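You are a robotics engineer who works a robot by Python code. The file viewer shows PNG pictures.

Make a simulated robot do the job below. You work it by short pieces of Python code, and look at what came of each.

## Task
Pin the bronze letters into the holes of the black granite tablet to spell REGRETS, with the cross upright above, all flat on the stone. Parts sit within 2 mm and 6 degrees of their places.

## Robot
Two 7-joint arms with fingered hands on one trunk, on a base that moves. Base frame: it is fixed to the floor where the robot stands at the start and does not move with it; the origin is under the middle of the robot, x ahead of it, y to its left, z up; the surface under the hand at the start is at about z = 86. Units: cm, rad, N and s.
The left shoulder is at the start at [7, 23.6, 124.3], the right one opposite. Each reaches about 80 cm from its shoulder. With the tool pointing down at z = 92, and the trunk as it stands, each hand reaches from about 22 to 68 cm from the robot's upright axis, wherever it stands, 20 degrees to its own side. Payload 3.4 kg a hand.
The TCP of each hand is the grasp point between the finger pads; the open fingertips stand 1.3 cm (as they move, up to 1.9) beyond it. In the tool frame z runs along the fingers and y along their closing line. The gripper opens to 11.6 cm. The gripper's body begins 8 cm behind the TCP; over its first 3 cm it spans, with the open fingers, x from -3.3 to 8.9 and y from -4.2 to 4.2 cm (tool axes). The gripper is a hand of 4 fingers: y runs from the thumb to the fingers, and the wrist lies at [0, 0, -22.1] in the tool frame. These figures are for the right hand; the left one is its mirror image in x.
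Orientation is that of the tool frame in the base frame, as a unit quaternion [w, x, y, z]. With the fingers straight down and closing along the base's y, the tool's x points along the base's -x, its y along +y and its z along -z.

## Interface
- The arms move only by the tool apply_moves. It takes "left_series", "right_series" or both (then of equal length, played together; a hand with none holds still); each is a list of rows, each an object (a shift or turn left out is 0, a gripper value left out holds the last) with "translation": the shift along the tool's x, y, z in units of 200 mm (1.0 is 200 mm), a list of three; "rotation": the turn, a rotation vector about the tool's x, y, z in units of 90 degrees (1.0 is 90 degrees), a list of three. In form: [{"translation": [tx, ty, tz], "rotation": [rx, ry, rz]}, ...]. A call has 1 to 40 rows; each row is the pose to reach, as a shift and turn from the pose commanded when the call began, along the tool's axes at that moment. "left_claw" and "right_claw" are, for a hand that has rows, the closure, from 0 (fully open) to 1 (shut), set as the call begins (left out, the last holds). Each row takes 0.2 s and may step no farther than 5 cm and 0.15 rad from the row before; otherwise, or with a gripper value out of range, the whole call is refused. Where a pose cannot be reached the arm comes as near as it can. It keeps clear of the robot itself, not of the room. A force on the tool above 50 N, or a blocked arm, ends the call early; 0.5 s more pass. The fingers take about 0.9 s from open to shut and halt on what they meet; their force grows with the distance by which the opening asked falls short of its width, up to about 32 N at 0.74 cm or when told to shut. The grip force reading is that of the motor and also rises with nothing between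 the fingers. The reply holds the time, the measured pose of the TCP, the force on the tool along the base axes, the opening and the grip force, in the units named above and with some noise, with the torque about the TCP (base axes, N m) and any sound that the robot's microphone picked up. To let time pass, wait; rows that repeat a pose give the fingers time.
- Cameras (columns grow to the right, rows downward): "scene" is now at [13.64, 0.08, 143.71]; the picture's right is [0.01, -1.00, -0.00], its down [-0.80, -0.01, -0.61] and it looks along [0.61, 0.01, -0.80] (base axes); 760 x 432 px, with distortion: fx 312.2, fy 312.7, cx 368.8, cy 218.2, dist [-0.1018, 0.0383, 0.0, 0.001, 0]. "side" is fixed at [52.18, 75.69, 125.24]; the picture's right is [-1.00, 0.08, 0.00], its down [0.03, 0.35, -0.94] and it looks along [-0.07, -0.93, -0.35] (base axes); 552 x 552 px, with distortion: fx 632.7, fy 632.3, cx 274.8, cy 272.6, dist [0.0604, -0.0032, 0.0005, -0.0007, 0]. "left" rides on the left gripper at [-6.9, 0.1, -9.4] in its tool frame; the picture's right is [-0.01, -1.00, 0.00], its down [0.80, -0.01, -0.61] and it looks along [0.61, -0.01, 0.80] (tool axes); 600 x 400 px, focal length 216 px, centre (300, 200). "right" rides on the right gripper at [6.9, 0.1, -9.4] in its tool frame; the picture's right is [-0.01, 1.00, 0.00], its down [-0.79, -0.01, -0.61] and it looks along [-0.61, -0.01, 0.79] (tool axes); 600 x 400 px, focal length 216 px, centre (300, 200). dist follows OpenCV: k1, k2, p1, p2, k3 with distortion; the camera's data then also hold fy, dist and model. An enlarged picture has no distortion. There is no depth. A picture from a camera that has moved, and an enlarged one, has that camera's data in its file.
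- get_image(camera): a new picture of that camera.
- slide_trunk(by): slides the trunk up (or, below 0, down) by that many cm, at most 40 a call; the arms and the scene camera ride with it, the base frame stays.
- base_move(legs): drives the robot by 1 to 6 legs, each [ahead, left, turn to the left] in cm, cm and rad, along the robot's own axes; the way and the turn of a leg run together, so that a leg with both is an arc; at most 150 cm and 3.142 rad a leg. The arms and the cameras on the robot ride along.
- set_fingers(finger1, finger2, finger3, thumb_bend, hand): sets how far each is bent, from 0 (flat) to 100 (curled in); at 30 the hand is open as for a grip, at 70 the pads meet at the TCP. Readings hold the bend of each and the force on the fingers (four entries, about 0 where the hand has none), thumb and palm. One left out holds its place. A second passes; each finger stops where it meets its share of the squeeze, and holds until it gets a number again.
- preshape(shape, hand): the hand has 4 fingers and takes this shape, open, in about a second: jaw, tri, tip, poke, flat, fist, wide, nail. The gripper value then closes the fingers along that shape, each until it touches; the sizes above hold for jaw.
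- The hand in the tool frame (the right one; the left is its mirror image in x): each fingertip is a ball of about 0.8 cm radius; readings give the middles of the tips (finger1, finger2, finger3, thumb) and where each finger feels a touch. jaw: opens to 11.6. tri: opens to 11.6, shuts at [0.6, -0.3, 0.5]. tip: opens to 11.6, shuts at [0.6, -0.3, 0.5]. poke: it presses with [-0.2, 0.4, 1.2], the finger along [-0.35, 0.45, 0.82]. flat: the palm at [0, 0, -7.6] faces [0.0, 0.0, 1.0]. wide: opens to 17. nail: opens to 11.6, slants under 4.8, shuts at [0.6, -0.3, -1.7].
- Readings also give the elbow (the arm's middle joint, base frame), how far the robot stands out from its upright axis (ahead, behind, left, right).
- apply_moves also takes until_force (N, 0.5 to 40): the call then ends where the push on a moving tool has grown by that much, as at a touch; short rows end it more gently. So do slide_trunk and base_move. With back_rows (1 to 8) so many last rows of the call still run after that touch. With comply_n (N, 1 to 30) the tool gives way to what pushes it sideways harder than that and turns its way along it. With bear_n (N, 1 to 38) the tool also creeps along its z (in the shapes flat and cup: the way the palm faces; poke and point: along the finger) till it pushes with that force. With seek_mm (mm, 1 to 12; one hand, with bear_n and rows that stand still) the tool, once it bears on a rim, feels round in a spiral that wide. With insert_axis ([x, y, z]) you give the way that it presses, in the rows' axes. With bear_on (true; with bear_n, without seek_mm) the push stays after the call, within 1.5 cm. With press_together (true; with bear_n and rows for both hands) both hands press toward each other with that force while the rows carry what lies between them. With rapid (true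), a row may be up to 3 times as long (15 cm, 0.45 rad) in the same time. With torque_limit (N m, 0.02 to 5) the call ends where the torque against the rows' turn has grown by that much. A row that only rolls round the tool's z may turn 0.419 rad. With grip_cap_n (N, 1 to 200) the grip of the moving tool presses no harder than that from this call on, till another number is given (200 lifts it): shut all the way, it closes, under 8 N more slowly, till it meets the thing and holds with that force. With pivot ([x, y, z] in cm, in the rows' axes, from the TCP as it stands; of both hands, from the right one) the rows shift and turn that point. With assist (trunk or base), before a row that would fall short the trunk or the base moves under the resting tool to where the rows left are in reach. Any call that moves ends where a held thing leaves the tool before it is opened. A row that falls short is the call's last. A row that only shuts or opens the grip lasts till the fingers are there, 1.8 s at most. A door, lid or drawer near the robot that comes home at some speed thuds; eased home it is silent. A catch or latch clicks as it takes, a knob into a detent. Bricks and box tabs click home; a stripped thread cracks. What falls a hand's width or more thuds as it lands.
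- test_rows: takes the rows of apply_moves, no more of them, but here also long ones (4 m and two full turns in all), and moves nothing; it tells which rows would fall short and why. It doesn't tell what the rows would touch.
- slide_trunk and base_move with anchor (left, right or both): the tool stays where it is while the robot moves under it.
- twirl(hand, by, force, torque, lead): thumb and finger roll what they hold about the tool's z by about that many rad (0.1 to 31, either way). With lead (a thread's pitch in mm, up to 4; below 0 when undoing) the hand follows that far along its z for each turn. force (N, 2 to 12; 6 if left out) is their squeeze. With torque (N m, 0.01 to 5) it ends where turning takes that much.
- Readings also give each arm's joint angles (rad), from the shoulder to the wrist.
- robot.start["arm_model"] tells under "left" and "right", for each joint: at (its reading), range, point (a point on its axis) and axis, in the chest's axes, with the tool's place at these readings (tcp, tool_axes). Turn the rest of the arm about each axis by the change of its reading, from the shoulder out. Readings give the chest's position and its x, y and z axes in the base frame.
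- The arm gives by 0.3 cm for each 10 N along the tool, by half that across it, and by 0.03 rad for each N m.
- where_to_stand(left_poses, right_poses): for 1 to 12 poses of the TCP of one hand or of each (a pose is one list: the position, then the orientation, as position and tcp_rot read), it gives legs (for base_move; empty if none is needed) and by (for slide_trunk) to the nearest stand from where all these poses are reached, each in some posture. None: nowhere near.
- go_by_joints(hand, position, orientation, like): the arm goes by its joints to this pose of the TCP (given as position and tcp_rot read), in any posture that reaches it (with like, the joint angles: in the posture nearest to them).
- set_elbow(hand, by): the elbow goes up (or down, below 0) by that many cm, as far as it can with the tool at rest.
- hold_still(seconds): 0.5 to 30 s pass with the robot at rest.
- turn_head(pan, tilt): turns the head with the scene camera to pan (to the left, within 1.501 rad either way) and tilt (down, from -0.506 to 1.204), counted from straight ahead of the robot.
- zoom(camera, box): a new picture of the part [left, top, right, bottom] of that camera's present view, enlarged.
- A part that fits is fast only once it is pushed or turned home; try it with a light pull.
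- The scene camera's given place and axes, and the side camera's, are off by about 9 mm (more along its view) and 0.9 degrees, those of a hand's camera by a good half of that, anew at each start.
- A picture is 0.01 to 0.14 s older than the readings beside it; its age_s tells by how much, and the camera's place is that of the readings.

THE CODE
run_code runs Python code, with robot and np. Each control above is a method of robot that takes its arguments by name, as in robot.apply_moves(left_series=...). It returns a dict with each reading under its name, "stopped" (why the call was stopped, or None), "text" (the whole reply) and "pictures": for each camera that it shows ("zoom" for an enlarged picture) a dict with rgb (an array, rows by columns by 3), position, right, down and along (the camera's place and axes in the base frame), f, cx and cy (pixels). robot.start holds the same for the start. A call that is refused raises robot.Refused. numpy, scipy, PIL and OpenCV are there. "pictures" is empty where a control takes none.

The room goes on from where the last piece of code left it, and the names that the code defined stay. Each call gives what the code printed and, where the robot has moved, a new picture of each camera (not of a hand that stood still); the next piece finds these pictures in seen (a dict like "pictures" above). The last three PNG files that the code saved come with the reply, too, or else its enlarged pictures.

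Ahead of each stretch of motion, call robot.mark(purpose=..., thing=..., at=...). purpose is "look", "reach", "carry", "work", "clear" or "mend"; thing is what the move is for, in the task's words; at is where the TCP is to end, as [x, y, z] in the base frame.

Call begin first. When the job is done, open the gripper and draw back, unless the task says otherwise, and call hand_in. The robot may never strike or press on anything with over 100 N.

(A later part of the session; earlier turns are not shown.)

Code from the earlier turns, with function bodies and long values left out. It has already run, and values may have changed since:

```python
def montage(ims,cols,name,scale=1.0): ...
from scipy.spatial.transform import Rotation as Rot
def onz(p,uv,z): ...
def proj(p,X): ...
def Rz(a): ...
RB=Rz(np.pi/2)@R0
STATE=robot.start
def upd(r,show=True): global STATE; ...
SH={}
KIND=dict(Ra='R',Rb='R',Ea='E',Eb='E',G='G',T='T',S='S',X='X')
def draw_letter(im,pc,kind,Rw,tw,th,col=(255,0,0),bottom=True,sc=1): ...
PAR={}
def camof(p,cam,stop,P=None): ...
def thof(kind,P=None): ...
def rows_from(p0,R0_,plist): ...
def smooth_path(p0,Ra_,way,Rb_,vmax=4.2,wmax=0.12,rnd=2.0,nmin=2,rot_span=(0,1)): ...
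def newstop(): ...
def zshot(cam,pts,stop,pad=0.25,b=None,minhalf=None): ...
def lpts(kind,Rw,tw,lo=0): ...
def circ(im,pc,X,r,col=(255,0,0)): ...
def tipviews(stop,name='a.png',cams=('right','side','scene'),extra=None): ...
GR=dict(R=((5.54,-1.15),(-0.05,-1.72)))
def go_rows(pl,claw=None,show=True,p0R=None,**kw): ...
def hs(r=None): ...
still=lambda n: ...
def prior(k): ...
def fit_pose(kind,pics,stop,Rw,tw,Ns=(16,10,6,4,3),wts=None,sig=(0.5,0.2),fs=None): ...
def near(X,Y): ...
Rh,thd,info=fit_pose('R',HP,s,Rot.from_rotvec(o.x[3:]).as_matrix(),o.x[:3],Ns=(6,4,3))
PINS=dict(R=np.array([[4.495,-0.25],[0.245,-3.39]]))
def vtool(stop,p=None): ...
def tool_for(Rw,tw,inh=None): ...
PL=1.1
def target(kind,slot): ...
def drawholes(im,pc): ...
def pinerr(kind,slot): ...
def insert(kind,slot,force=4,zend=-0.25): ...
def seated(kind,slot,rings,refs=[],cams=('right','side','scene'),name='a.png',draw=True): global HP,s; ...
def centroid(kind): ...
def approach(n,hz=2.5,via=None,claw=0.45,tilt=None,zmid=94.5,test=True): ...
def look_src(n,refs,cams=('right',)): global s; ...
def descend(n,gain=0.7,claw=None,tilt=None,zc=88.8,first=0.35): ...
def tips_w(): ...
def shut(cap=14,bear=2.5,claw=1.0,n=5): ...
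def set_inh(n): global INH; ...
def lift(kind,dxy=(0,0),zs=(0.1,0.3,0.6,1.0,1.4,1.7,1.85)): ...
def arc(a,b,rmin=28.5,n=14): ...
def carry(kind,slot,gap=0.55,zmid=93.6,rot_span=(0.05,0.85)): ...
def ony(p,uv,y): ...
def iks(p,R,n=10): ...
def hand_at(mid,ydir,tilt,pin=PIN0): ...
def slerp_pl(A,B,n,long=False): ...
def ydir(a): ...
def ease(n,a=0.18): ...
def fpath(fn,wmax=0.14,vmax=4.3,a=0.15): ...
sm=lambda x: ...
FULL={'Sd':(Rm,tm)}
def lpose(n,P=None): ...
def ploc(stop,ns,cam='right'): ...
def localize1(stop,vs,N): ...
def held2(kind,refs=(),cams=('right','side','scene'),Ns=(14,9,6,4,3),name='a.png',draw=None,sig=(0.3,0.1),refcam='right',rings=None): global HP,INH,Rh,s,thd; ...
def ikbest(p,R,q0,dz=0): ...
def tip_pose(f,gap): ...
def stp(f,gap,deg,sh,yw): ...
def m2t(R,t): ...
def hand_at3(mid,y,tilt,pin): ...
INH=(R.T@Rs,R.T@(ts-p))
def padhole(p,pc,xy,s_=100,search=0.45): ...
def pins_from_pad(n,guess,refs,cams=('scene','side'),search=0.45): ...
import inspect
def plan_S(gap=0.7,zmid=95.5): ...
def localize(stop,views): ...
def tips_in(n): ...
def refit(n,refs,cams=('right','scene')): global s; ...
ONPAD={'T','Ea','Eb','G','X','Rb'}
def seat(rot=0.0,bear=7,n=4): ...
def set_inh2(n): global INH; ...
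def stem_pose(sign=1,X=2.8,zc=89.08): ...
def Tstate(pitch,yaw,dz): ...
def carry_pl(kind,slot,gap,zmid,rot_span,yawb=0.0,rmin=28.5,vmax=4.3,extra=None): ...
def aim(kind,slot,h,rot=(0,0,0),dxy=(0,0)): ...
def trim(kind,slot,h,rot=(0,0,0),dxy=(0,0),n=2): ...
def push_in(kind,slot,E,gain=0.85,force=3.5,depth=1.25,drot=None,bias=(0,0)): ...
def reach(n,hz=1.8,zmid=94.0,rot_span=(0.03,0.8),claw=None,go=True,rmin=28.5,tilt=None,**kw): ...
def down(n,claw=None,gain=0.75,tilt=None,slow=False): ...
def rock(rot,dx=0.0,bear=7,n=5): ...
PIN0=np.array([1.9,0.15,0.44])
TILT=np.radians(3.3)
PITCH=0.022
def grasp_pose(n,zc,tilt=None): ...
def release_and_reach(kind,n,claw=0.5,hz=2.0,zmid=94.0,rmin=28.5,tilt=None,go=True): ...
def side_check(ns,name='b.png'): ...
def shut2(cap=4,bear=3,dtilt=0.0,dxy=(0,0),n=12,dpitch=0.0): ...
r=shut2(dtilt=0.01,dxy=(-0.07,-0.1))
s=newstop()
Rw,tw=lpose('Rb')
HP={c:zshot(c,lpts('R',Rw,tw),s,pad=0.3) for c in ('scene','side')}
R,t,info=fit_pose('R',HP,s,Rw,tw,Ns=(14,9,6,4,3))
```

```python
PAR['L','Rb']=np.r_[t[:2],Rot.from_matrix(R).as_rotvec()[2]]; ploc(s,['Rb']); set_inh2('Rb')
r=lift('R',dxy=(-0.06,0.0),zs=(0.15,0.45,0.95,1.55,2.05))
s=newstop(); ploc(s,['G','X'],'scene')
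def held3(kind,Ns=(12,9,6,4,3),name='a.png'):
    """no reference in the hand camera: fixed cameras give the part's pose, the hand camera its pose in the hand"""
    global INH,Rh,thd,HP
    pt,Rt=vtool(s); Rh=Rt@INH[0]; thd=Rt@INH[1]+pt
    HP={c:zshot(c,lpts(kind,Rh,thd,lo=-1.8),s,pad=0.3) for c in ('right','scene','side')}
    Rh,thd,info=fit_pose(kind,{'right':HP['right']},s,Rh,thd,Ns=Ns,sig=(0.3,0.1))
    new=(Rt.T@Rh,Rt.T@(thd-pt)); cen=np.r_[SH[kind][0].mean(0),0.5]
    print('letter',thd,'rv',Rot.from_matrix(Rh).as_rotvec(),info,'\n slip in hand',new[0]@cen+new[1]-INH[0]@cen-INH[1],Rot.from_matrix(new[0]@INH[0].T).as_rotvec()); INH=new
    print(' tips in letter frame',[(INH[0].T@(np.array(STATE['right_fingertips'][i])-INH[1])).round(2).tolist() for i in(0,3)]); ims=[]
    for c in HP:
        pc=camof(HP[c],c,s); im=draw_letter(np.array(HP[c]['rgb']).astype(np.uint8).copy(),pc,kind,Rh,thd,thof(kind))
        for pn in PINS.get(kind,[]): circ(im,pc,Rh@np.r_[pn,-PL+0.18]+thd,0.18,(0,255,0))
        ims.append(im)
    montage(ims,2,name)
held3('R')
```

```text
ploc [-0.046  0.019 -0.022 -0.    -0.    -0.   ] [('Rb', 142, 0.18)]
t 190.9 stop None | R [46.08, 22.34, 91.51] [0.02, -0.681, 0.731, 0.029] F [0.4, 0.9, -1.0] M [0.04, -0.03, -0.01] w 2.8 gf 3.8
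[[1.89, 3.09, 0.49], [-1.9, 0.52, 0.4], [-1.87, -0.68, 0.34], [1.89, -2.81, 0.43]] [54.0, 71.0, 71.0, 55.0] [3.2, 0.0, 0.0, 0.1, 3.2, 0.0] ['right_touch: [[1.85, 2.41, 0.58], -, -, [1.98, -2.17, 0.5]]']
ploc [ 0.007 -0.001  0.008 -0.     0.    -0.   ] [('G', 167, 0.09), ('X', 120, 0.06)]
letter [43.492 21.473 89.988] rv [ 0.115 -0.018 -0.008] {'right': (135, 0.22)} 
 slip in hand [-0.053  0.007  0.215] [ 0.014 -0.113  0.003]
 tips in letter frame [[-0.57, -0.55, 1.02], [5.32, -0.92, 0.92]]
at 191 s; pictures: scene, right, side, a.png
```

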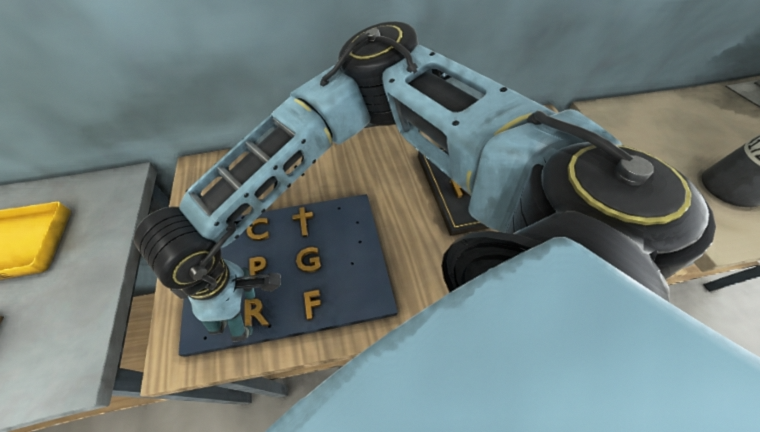

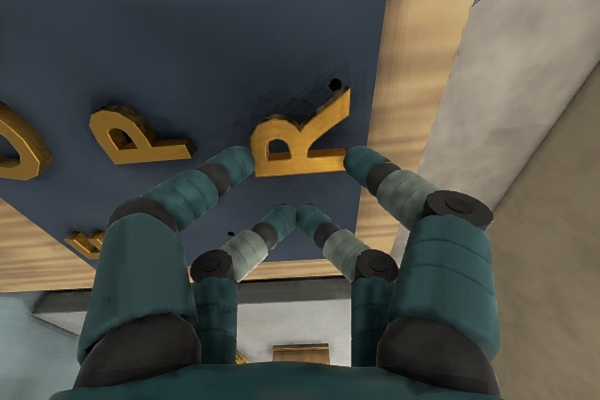

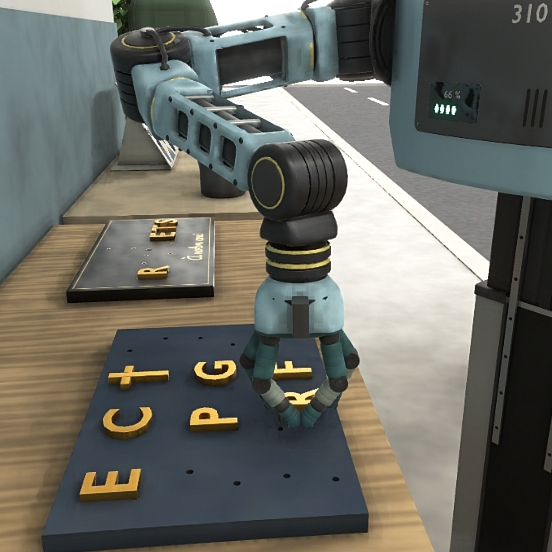

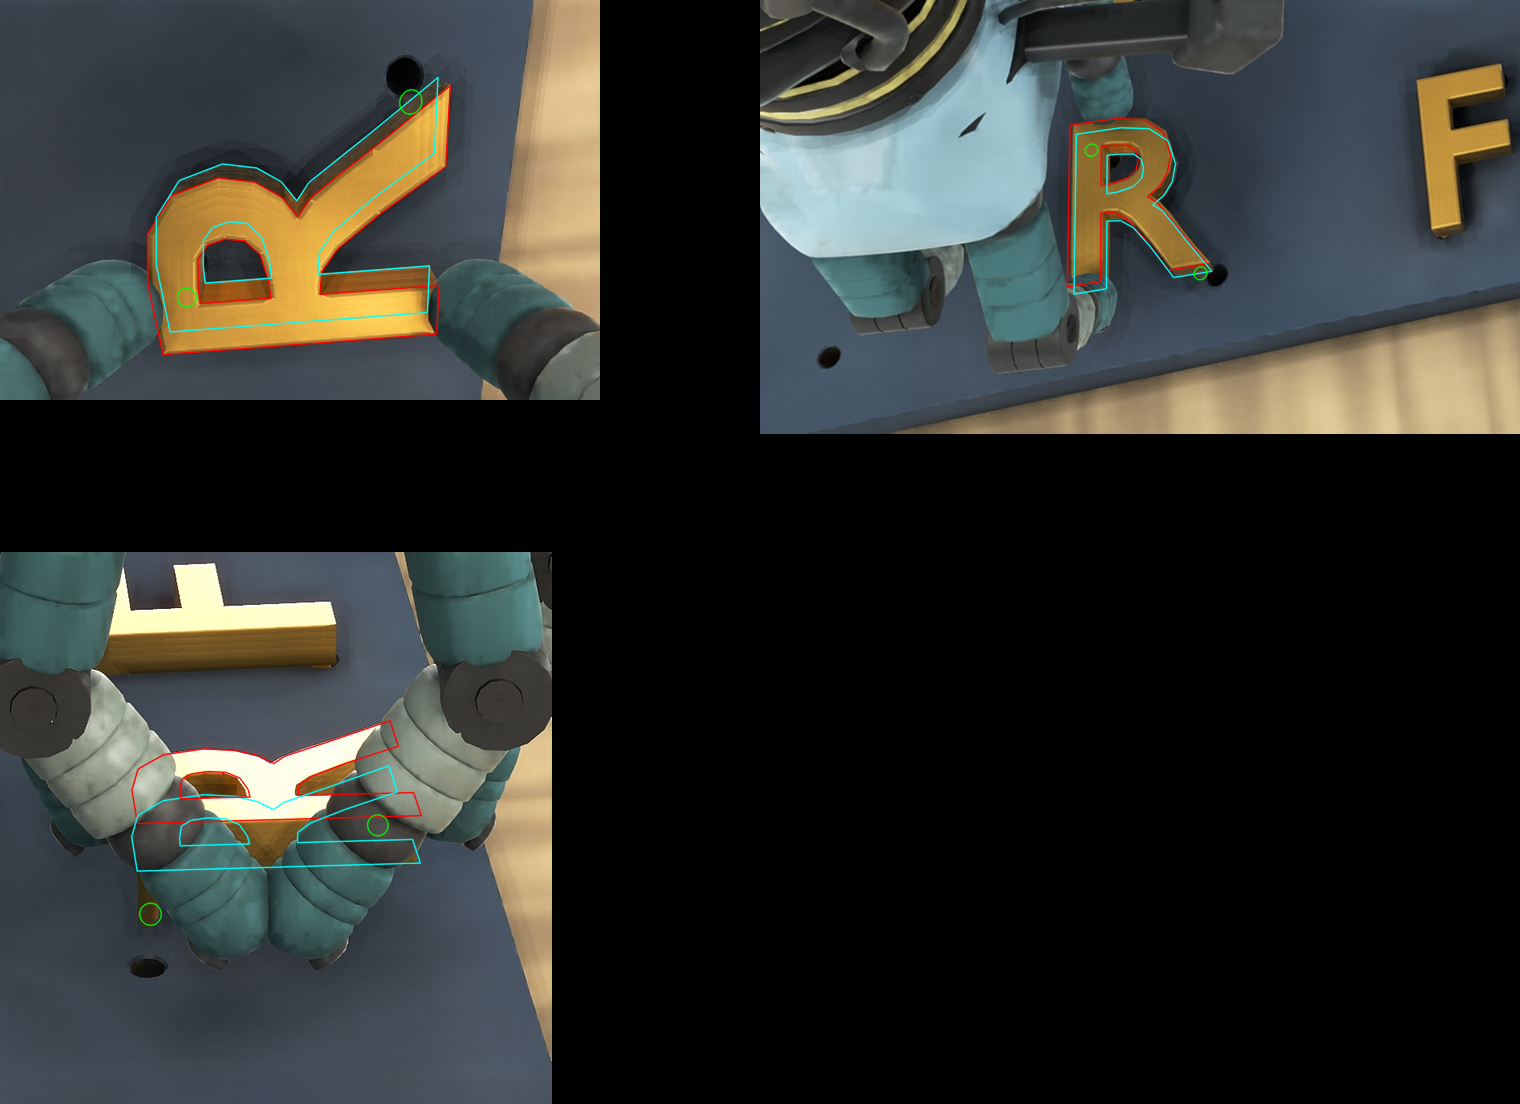

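```python
r=upd(robot.hold_still(seconds=0.6)); hs()
s=newstop(); ploc(s,['G','X'],'scene'); held3('R')
```

```text
t 191.5 stop None | R [46.08, 22.34, 91.5] [0.02, -0.681, 0.731, 0.029] F [0.0, 0.7, -0.7] M [0.01, -0.01, 0.01] w 2.8 gf 4.0
[[1.89, 3.09, 0.49], [-1.9, 0.52, 0.4], [-1.87, -0.68, 0.34], [1.89, -2.81, 0.43]] [54.0, 71.0, 71.0, 55.0] [3.2, 0.0, 0.0, 0.1, 3.2, 0.0] ['right_touch: [[1.75, 2.46, 0.64], -, -, [1.93, -2.2, 0.59]]']
ploc [ 0.009  0.001  0.005 -0.     0.    -0.   ] [('G', 167, 0.08), ('X', 120, 0.07)]
letter [43.49  21.466 89.974] rv [ 0.115 -0.018 -0.008] {'right': (131, 0.22)} 
 slip in hand [ 0.    -0.001 -0.   ] [ 0.001 -0.001  0.   ]
 tips in letter frame [[-0.57, -0.55, 1.02], [5.32, -0.92, 0.92]]
at 191 s; pictures: scene, side, a.png
```

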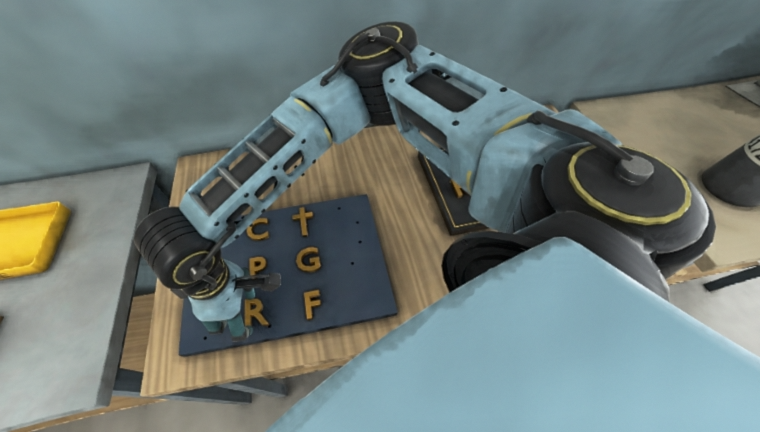

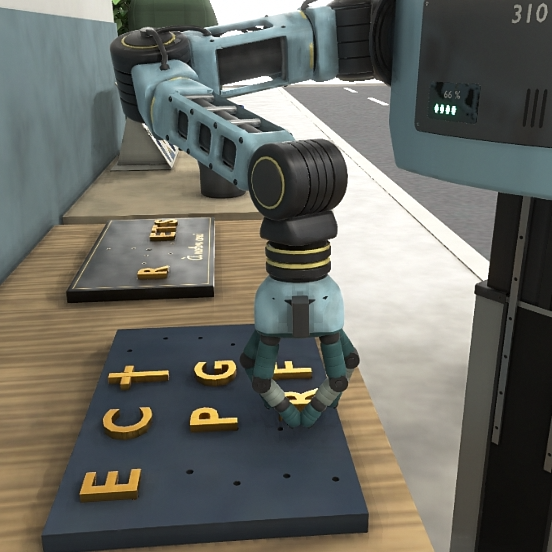

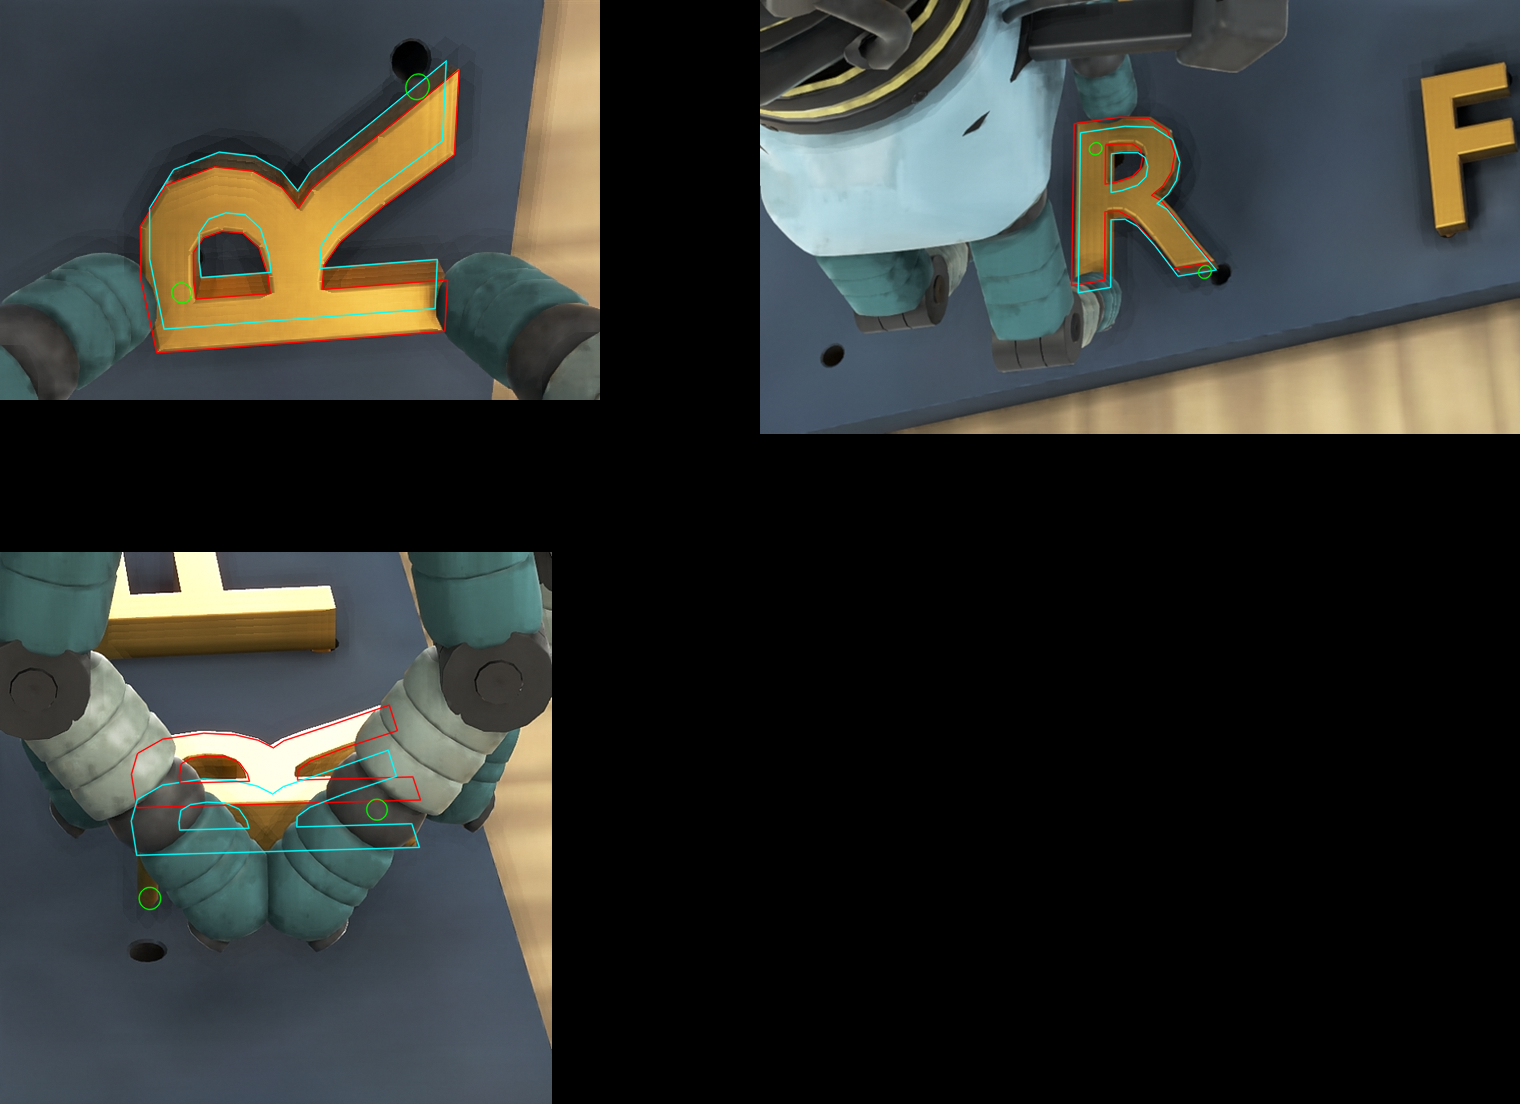

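```python
def carry_pl(kind,slot,gap,zmid,rot_span,rmin=28.5,vmax=4.3,rot=(0,0,0),dxy=(0,0)):
    pt,Rt=vtool(s); pd,Rd=aim(kind,slot,gap,rot,dxy)
    u=(pd-pt)/np.linalg.norm(pd-pt); a=pt+u*0.8; a[2]=zmid; b=pd-u*0.8; b[2]=zmid
    return pt,Rt,smooth_path(pt,Rt,[a]+arc(a,b,rmin)+[b,pd],Rd,vmax=vmax,rnd=1.0,rot_span=rot_span)
pt,Rt,pl=carry_pl('R','R2',0.8,93.6,(0.03,0.8),27,vmax=4.7,rot=(-0.03,0,0))
t=robot.test_rows(right_series=rows_from(pt,Rt,pl))['text']; print(len(pl),t[:300])
if t.startswith('every row'):
    robot.mark(purpose='carry',thing='bronze letter R',at=[float(x) for x in pl[-1][0]])
    r=go_rows(pl,p0R=(pt,Rt)); hs(); print(r['right_joint angles'],'out of reach' in r['text'])
    nv=held2('R',refs=['E2'],cams=('right','side'),Ns=(20,14,9,6,4,3),rings=[['R2b'],['Xb'],['Gb'],['Gt'],['E1t']],draw=drawholes,sig=(0.3,0.2))
    E=pinerr('R','R2')
```

```text
18 every row is in reach
right fingertips at the last pose, as now bent (base frame): [[62.6, -39.5, 90.7], [65.3, -35.8, 90.4], [66.6, -35.9, 90.4], [68.5, -39.8, 90.6]]
t 193.2 stop stopped in row 7 (right hand): the held thing left the tool; the commanded pose is now the measured one | R [53.78, 10.45, 93.71] [0.005, -0.681, 0.732, 0.02] F [-1.1, 0.2, 0.1] M [-0.04, -0.01, -0.01] w 1.51 gf 0.1
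[[1.89, 2.19, 0.39], [-1.95, 0.74, 0.54], [-1.87, -0.78, 0.41], [1.93, -1.96, 0.52]] [61.0, 70.0, 70.0, 62.0] [0.1, 0.0, 0.1, 0.0, 0.0, 0.0] []
[1.494, 0.953, -1.82, 2.225, -1.794, 1.309, 1.979] False
rings []
Traceback (most recent call last):
  File "code121", line 10, in <module>
    nv=held2('R',refs=['E2'],cams=('right','side'),Ns=(20,14,9,6,4,3),rings=[['R2b'],['Xb'],['Gb'],['Gt'],['E1t']],draw=drawholes,sig=(0.3,0.2))
  File "code51", line 11, in held2
    n2=ploc(s,refs,refcam)
  File "code49", line 12, in ploc
    remeasure(nv,N); localize1(stop,nv,N)
                     ~~~~~~~~~^^^^^^^^^^^
  File "code49", line 15, in localize1
    cam=vs[0]['cam']; PAR.setdefault(('s',cam,stop),np.zeros(6)); m,sg=prior(('s',cam,stop)); fs=0.3*max(1,N/4)
        ~~^^^
IndexError: list index out of range
at 193 s; pictures: scene, right, side
```

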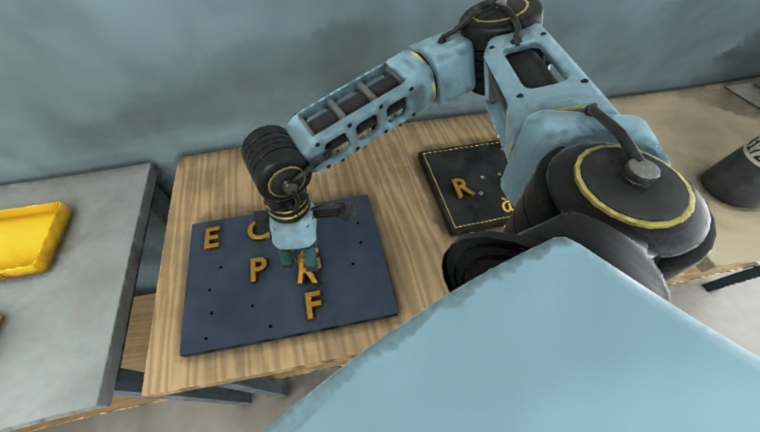

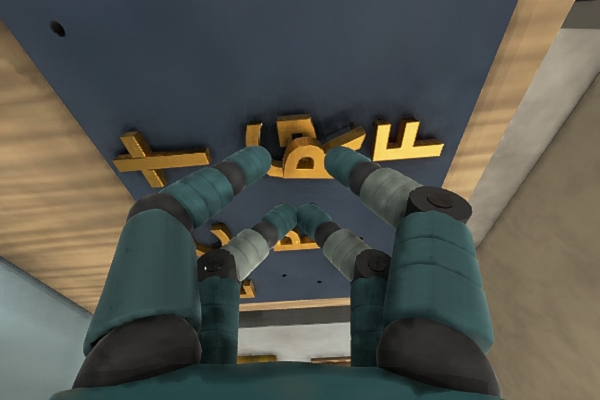

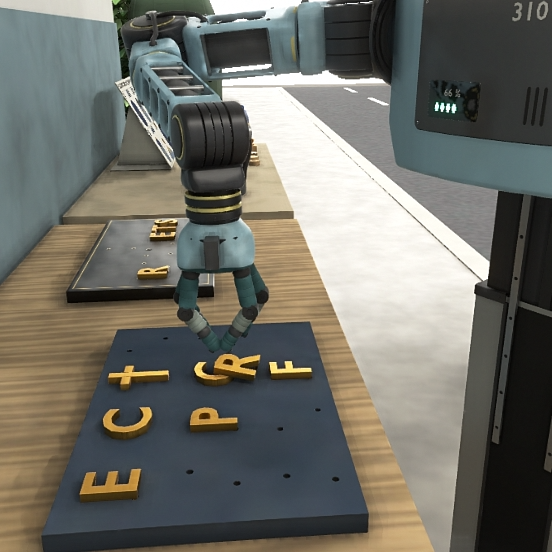

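```python
print(STATE['text'][-700:])
s=newstop(); ploc(s,['X']); ploc(s,['X','Ea'],'scene')
box=np.array([[48,6,88],[58,14,88],[48,14,90],[58,6,90.]])
HP={c:zshot(c,box,s,pad=0.1) for c in ('right','scene','side')}
ims=[np.array(HP[c]['rgb']).astype(np.uint8) for c in HP]
montage(ims,2,'a.png')
for c in HP: print(c,HP[c]['rgb'].shape)
```

```text
forces: [0.1, 0.0, 0.1, 0.0, 0.0, 0.0]
right_fingertips: [[1.89, 2.19, 0.39], [-1.95, 0.74, 0.54], [-1.87, -0.78, 0.41], [1.93, -1.96, 0.52]]
right_joint angles: [1.494, 0.953, -1.82, 2.225, -1.794, 1.309, 1.979]
right_elbow: [61.32, -19.68, 123.28]
right joints allow a turn about the tool's z of: [1.047, -4.887]
trunk travel left (down, up): [-75.9, 18.1]
robot x, y, heading: [15.36, 2.81, 0.606]
stands out: [44.3, 26.3, 57.5, 50.7]
chest position: [15.53, 3.02, 125.2]
chest axes: [[0.822, 0.5695, -0.0034], [-0.5695, 0.822, -0.0023], [0.0015, 0.0039, 1.0]]
head pan, tilt: [-0.801, 0.998]
stopped in row 7 (right hand): the held thing left the tool; the commanded pose is now the measured one
ploc [-0.037  0.024 -0.045 -0.    -0.001 -0.   ] [('X', 198, 0.22)]
ploc [ 0.019 -0.002 -0.006  0.     0.001 -0.   ] [('X', 10, 1.12), ('Ea', 199, 0.24)]
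right (400, 600, 3)
scene (434, 760, 3)
side (552, 552, 3)
at 194 s; pictures: a.png
```

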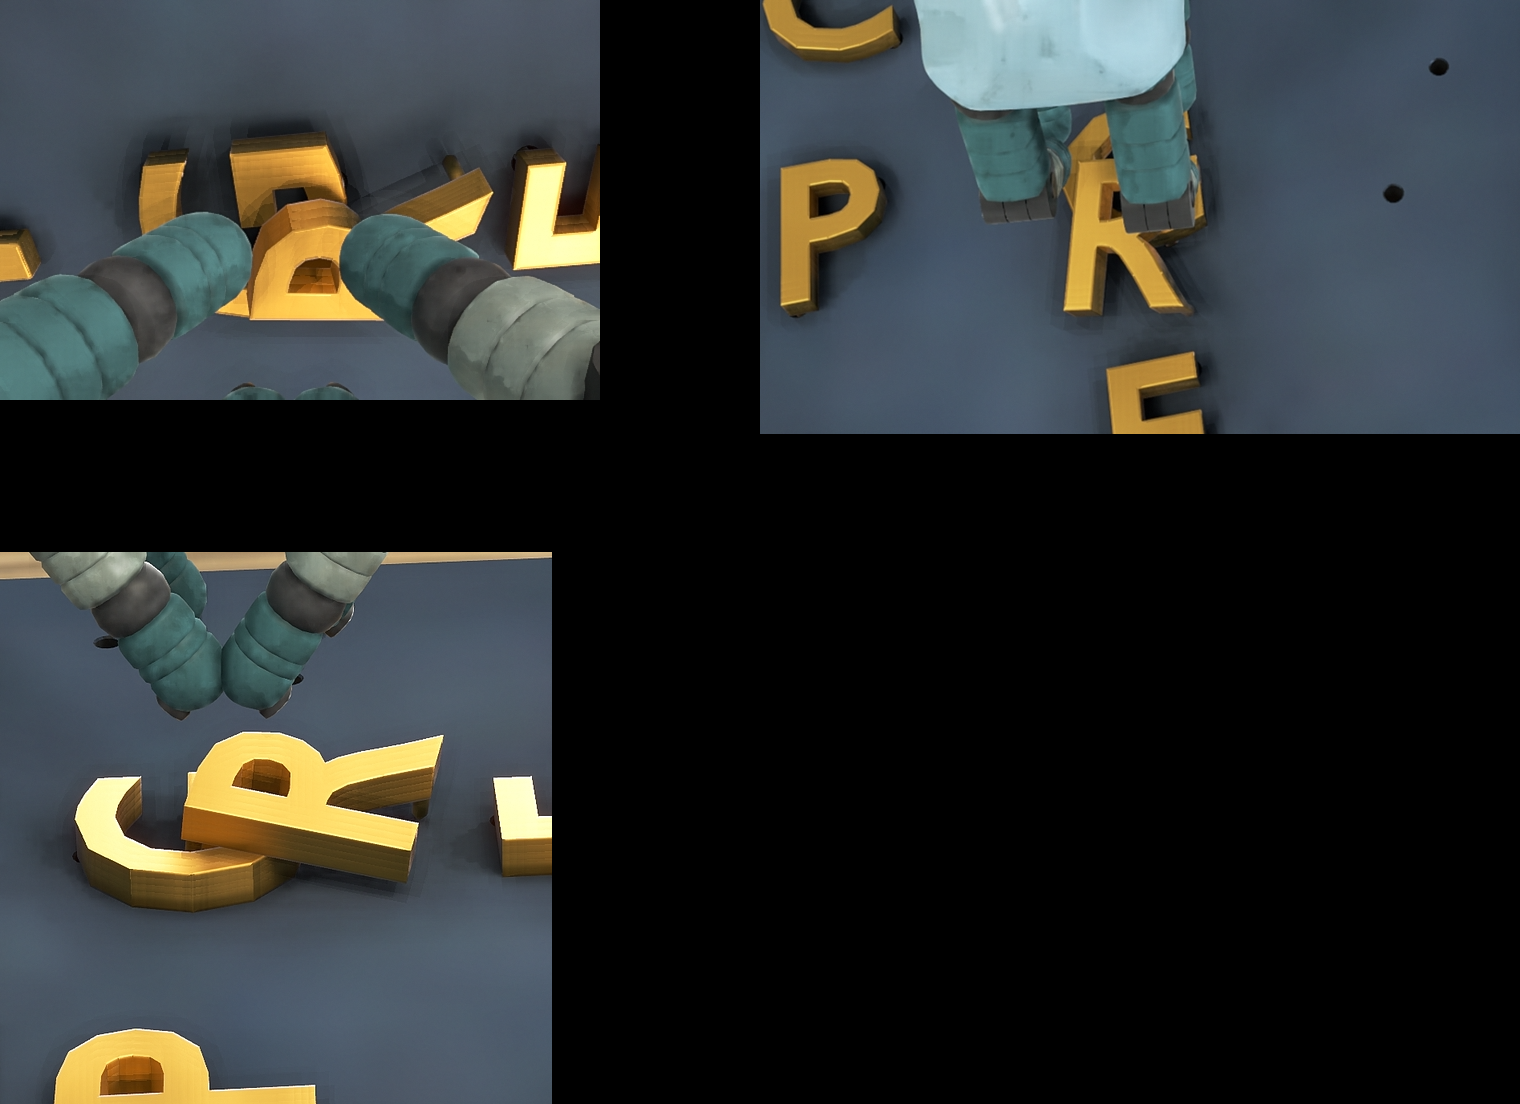

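```python
from scipy.optimize import least_squares
# hand-picked corners of the R's face: side and scene pictures (pixels in the enlarged pictures)
obs=[('side',(4.74,0.0),(185,806-552)),('side',(0,0),(414,843-552)),('side',(0,-0.9),(418,823-552)),('side',(0,-3.84),(443,736-552)),('side',(0,-2.77),(437,760-552)),
     ('scene',(4.74,0),(1076-760,164)),('scene',(0,0),(1064-760,311)),('scene',(0,-3.84),(1185-760,306)),('right',(4.74,0),(250,319)),('right',(0,-3.84),(493,193))]
pcs={c:camof(HP[c],c,s) for c in HP}
def f(x):
    R=Rot.from_rotvec(x[3:]).as_matrix(); return np.concatenate([proj(pcs[c],R@np.r_[P,0.86]+x[:3])[0]-uv for c,P,uv in obs])
o=least_squares(f,[50,12,88.7,0,0,0],loss='soft_l1'); print(o.x,np.round(o.fun,1))
R0=Rot.from_rotvec(o.x[3:]).as_matrix(); t0=o.x[:3]
HP={c:zshot(c,lpts('R',R0,t0,lo=-1.2),s,pad=0.25) for c in ('right','scene','side')}
R,t,info=fit_pose('R',HP,s,R0,t0,Ns=(8,5,4,3)); print(t,Rot.from_matrix(R).as_rotvec(),info); FULL['Rb']=(R,t)
print('pin tips',[(R@np.r_[p,-PL]+t).round(2) for p in PINS['R']]); print((np.c_[SH['R'][0],0*SH['R'][0][:,0]]@R.T+t).round(2))
ims=[]
for c in HP:
    pc=camof(HP[c],c,s); im=draw_letter(np.array(HP[c]['rgb']).astype(np.uint8).copy(),pc,'R',R,t,thof('R')); Rg_,tg_=lpose('G'); draw_letter(im,pc,'G',Rg_,tg_,thof('G'))
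    for pn in PINS['R']: circ(im,pc,R@np.r_[pn,-PL+0.18]+t,0.18,(0,255,0))
    ims.append(im)
montage(ims,2,'a.png'); print(lpose('G'))
```

```text
[50.286 12.276 88.593 -0.146 -0.104 -0.208] [-0.4  1.  -1.2  1.2  2.1 -5.3  0.2 -1.3 -2.   4.2  1.5 -2.4 -1.7 -0.4 -0.1  0.1  2.   2.1  2.6 -3.2]
[50.381 12.216 88.43 ] [-0.198 -0.138 -0.22 ] {'right': (87, 0.33), 'scene': (118, 0.52), 'side': (136, 0.33)}
pin tips [array([54.79, 10.84, 88.11]), array([49.96,  8.69, 88.01])]
[[50.37 12.21 88.43]
 [50.17 11.36 88.59]
 [52.07 10.96 88.9 ]
 [51.93 10.6  88.96]
 [51.6  10.31 88.98]
 [50.84  9.97 88.97]
 [49.75  9.57 88.93]
 [49.5   8.54 89.12]
 [50.72  9.03 89.16]
 [51.76  9.44 89.19]
 [52.03  9.66 89.17]
 [52.18  9.31 89.27]
 [52.49  9.   89.37]
 [52.98  8.8  89.47]
 [53.74  8.84 89.55]
 [54.33  9.27 89.53]
 [54.67 10.03 89.4 ]
 [54.96 11.26 89.17]]
(array([[ 1.   , -0.002,  0.   ],
       [ 0.002,  1.   ,  0.   ],
       [ 0.   ,  0.   ,  1.   ]]), array([52.342, 12.224, 88.003]))
at 194 s; pictures: a.png
```

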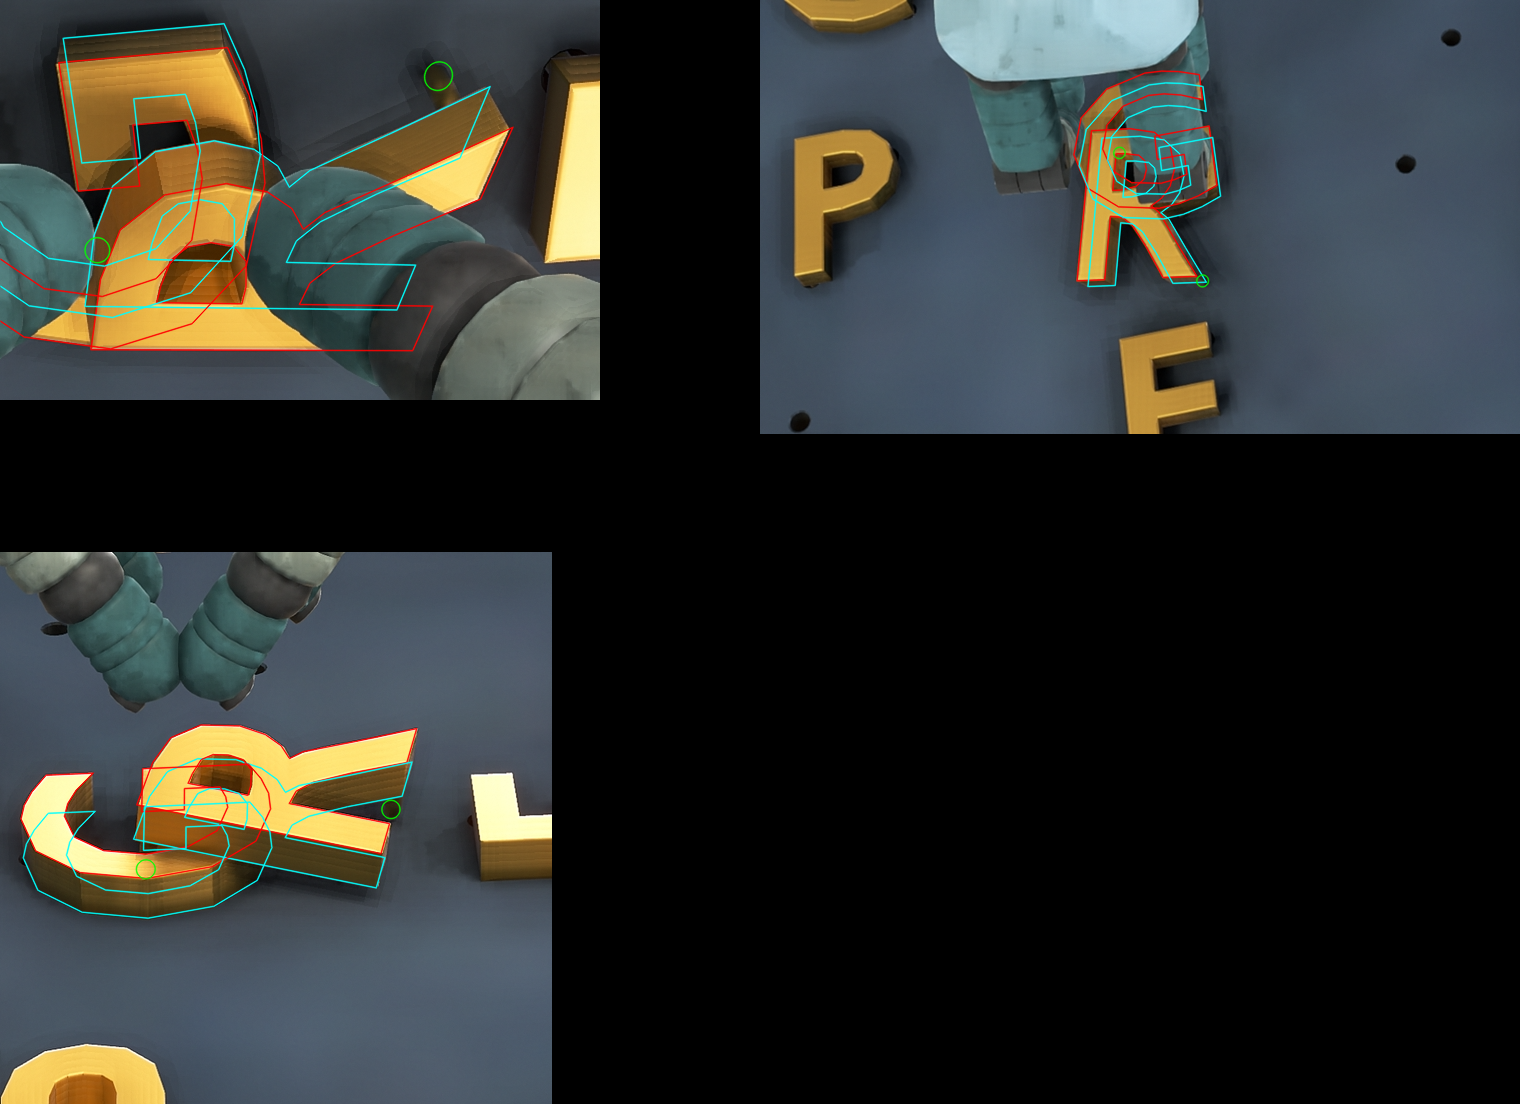

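```python
Rw,tw=lpose('Rb'); pc=camof(HP['scene'],'scene',s)
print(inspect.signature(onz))
Fc=[onz(pc,np.array(uv,float),88.86) for uv in ((1120-760,340),(1206-760,322))]; print('F top corners',Fc)
def pinch_pose(Rw,tw,top,bot,tilt,pin=np.array([1.9,0.14,0.45]),ztool=(0.39,0.5)):
    a=Rw@np.array(top)+tw; b=Rw@np.array(bot)+tw; y=(b-a)/np.linalg.norm(b-a)
    z=np.array([0,0,-1.]); z=z-y*(z@y); z/=np.linalg.norm(z); R=np.c_[np.cross(y,z),y,z]
    R=R@Rot.from_rotvec([-(ztool[1]-ztool[0])/6,0,0]).as_matrix()@Rot.from_rotvec([0,-tilt,0]).as_matrix()
    return (a+b)/2-R@pin,R
pg,Rg=pinch_pose(Rw,tw,(5.36,-0.98,0.46),(-0.62,-0.52,0.57),np.radians(2.0))
print(pg,Rot.from_matrix(Rg@RB.T).as_rotvec())
for nm,y in (('open',3.55),('shut',2.95)):
    for f_,x,sg in (('f1',1.9,1),('th',1.9,-1),('f2',-1.9,1),('f3',-1.9,-1)):
        c=Rg@np.array([x,sg*y+(0.14 if nm=='shut' else 0),0.46])+pg; nl=Rg@np.array([x,sg*(y+0.4),0.46+0.9])+pg; kn=Rg@np.array([x,sg*(y+0.6),0.46-1.3])+pg
        print(nm,f_,c.round(2),'nail',nl.round(2),'G frame',(nl-lpose('G')[1])[:2].round(2),'joint',kn.round(2))
print('rel tilt',np.degrees(np.arcsin((Rg.T@Rw)[0,2])))
```

```text
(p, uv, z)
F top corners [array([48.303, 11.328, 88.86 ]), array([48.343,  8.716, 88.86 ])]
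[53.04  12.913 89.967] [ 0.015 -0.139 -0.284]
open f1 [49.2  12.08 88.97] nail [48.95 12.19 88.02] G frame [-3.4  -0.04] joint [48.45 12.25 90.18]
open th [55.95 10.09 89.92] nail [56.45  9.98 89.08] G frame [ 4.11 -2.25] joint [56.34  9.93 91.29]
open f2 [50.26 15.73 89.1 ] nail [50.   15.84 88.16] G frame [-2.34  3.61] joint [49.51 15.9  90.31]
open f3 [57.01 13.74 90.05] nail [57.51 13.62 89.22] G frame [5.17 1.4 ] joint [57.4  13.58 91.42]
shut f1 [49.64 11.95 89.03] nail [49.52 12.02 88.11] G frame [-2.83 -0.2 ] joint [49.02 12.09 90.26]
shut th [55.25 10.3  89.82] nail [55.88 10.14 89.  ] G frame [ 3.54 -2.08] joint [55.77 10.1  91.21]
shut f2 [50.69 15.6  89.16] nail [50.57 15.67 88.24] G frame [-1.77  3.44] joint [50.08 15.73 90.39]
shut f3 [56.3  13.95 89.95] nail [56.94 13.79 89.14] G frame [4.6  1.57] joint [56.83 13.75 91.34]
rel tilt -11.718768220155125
at 194 s; pictures: none, as the robot has not moved
```

```python
pg,Rg=pinch_pose(Rw,tw,(5.36,-0.98,0.48),(-0.62,-0.52,0.61),np.radians(2.0))
pt,Rt=vtool(s); ph=pg-Rg[:,2]*2.2
pl=smooth_path(pt,Rt,[ph],Rg,wmax=0.07,nmin=5)
t=robot.test_rows(right_series=rows_from(pt,Rt,pl+[(pg,Rg)]))['text']; print(len(pl),t[:300])
robot.mark(purpose='mend',thing='bronze letter R, which slipped out and lies on the G',at=[float(x) for x in pg])
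r=go_rows(pl,p0R=(pt,Rt),claw=0.52,grip_cap_n=10); hs(); print(r['right_joint angles'],'out of reach' in r['text'])
s=newstop(); nv=ploc(s,['Rb','X']); tips_in('Rb'); pt,Rt=vtool(s); print(ph-pt,Rot.from_matrix(Rg@Rt.T).as_rotvec()); tipviews(s)
```

```text
7 every row is in reach
right fingertips at the last pose, as now bent (base frame): [[51.0, 11.7, 89.3], [52.9, 15.1, 89.6], [54.2, 14.7, 89.8], [53.7, 10.9, 89.7]]
t 195.4 stop None | R [52.71, 12.81, 92.34] [0.052, -0.6, 0.797, -0.04] F [0.0, 0.5, -0.4] M [0.01, 0.0, 0.03] w 5.51 gf 0.0
[[1.91, 3.63, 0.51], [-1.89, 3.65, 0.38], [-1.86, -3.53, 0.52], [1.92, -3.46, 0.45]] [51.0, 51.0, 51.0, 52.0] [0.0, 0.0, 0.0, 0.0, 0.0, 0.0] []
[1.478, 0.744, -1.859, 2.192, -1.957, 1.398, 2.405] False
ploc [-0.106 -0.031  0.002 -0.     0.    -0.001] [('Rb', 150, 0.22), ('X', 135, 0.22)]
tips in letter frame [[-0.99, -0.95, 2.89], [6.08, -1.46, 2.64]]
[-0.052 -0.016 -0.108] [-0.002 -0.003 -0.003]
at 195 s; pictures: scene, right, side, a.png
```

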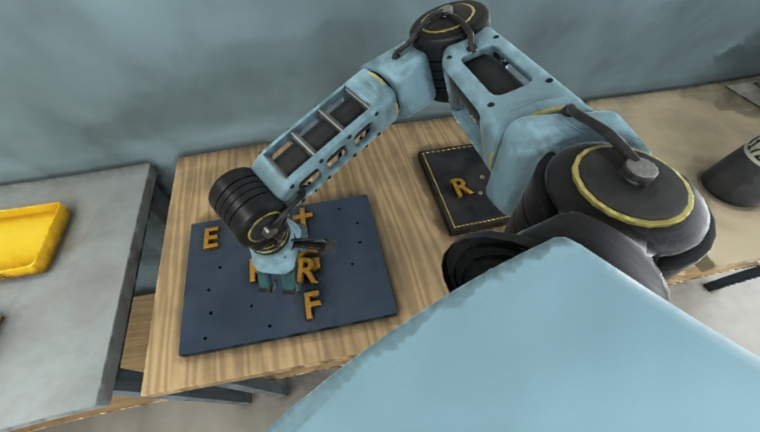

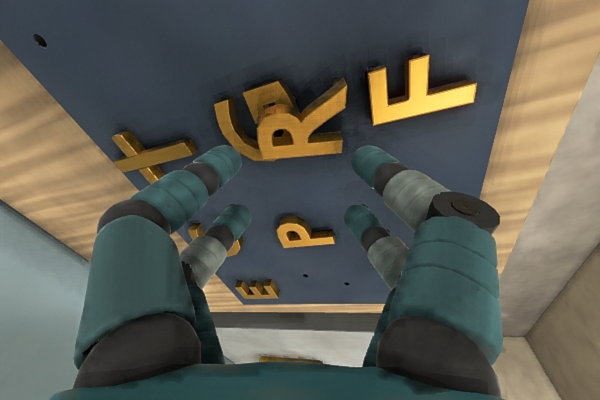

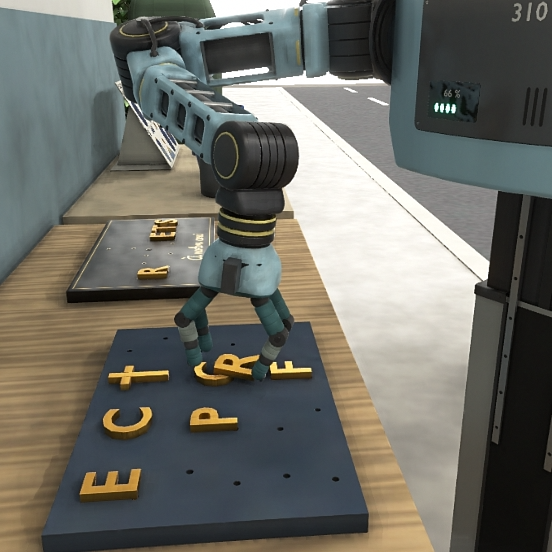

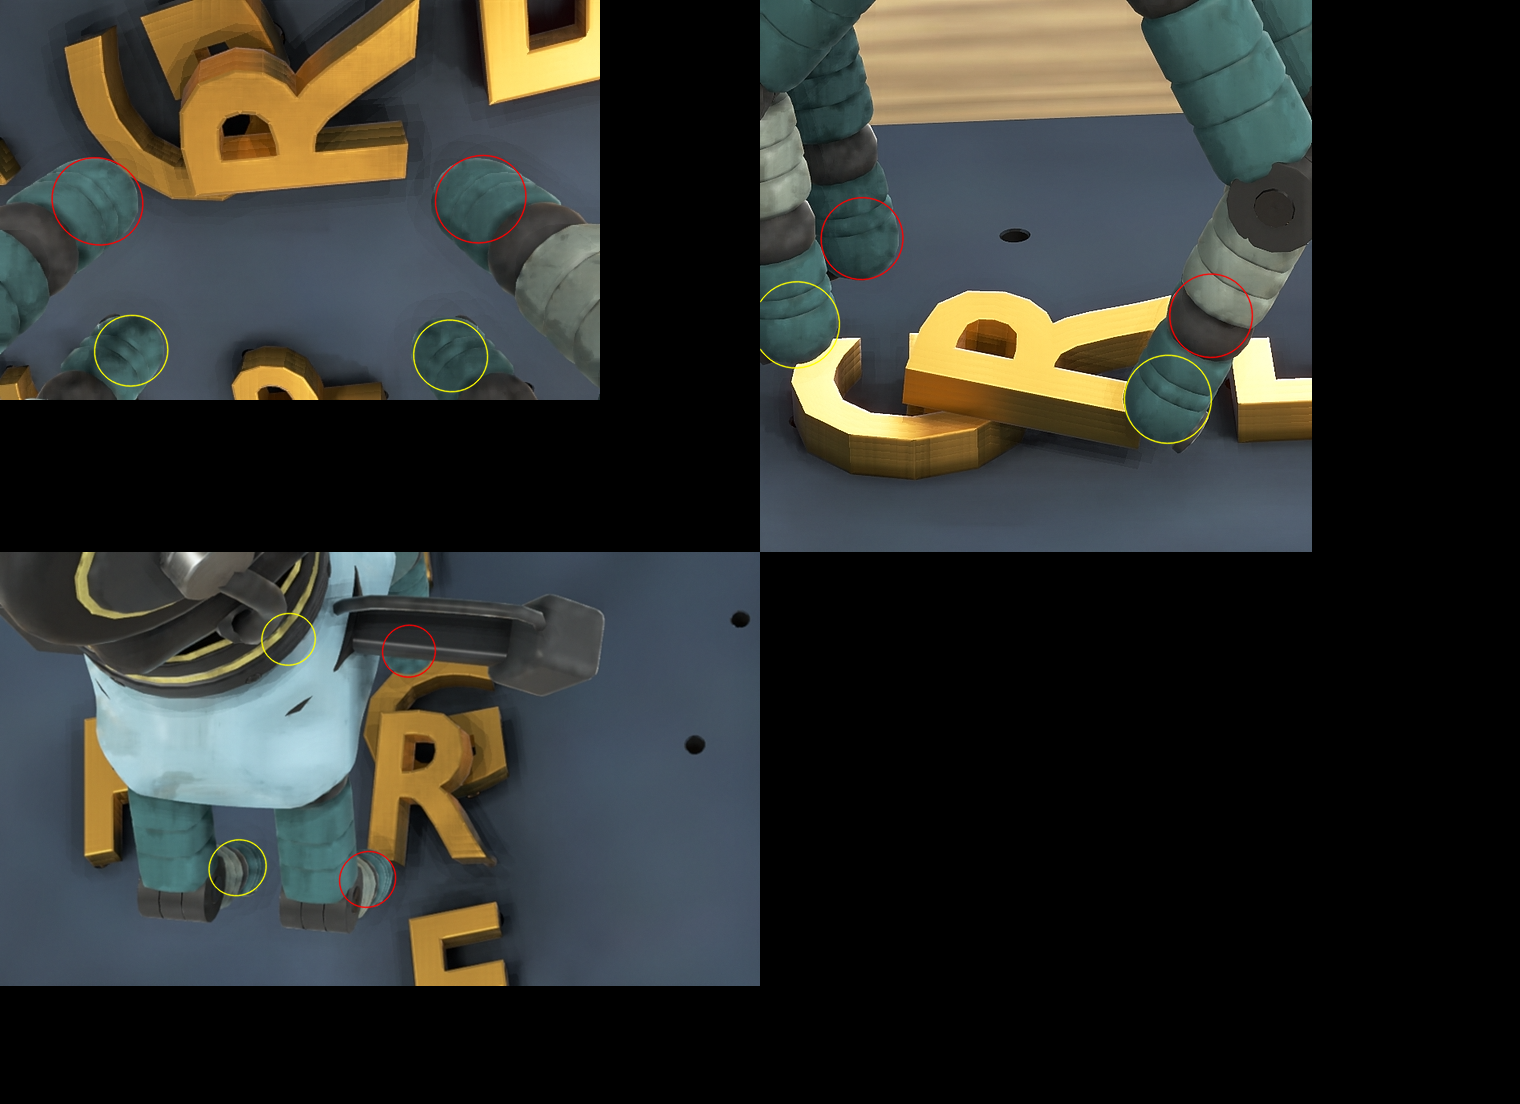

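```python
pt,Rt=vtool(s); tgt=pg+Rg[:,1]*0.1; e=tgt-pt; ax=Rg[:,2]; h=e@ax; lat=e-ax*h
pl=[(pt+lat*min(1,(i+1)/2)*0.85+ax*(h-hh),Rg) for i,hh in enumerate([h-0.25,h-0.75,h-1.3,0.55,0.25,0.08,0.0])]
r=go_rows(pl,p0R=(pt,Rt),until_force=2.0); hs()
s=newstop(); nv=ploc(s,['Rb','X']); tips_in('Rb'); print(tips_w()[:,2].round(2)); tipviews(s)
```

```text
t 197.2 stop None | R [52.83, 13.07, 90.02] [0.055, -0.599, 0.798, -0.04] F [-0.3, 0.4, 0.3] M [0.0, -0.01, -0.02] w 5.51 gf 0.1
[[1.91, 3.63, 0.51], [-1.89, 3.65, 0.38], [-1.86, -3.53, 0.52], [1.92, -3.46, 0.45]] [51.0, 51.0, 51.0, 52.0] [0.0, 0.1, 0.1, 0.1, 0.0, 0.0] []
ploc [-0.034 -0.17   0.014  0.001  0.001 -0.   ] [('Rb', 152, 0.17), ('X', 126, 0.23)]
tips in letter frame [[-1.21, -0.44, 0.61], [5.86, -0.96, 0.37]]
[88.92 89.18 89.95 89.88]
at 197 s; pictures: scene, right, side, a.png
```

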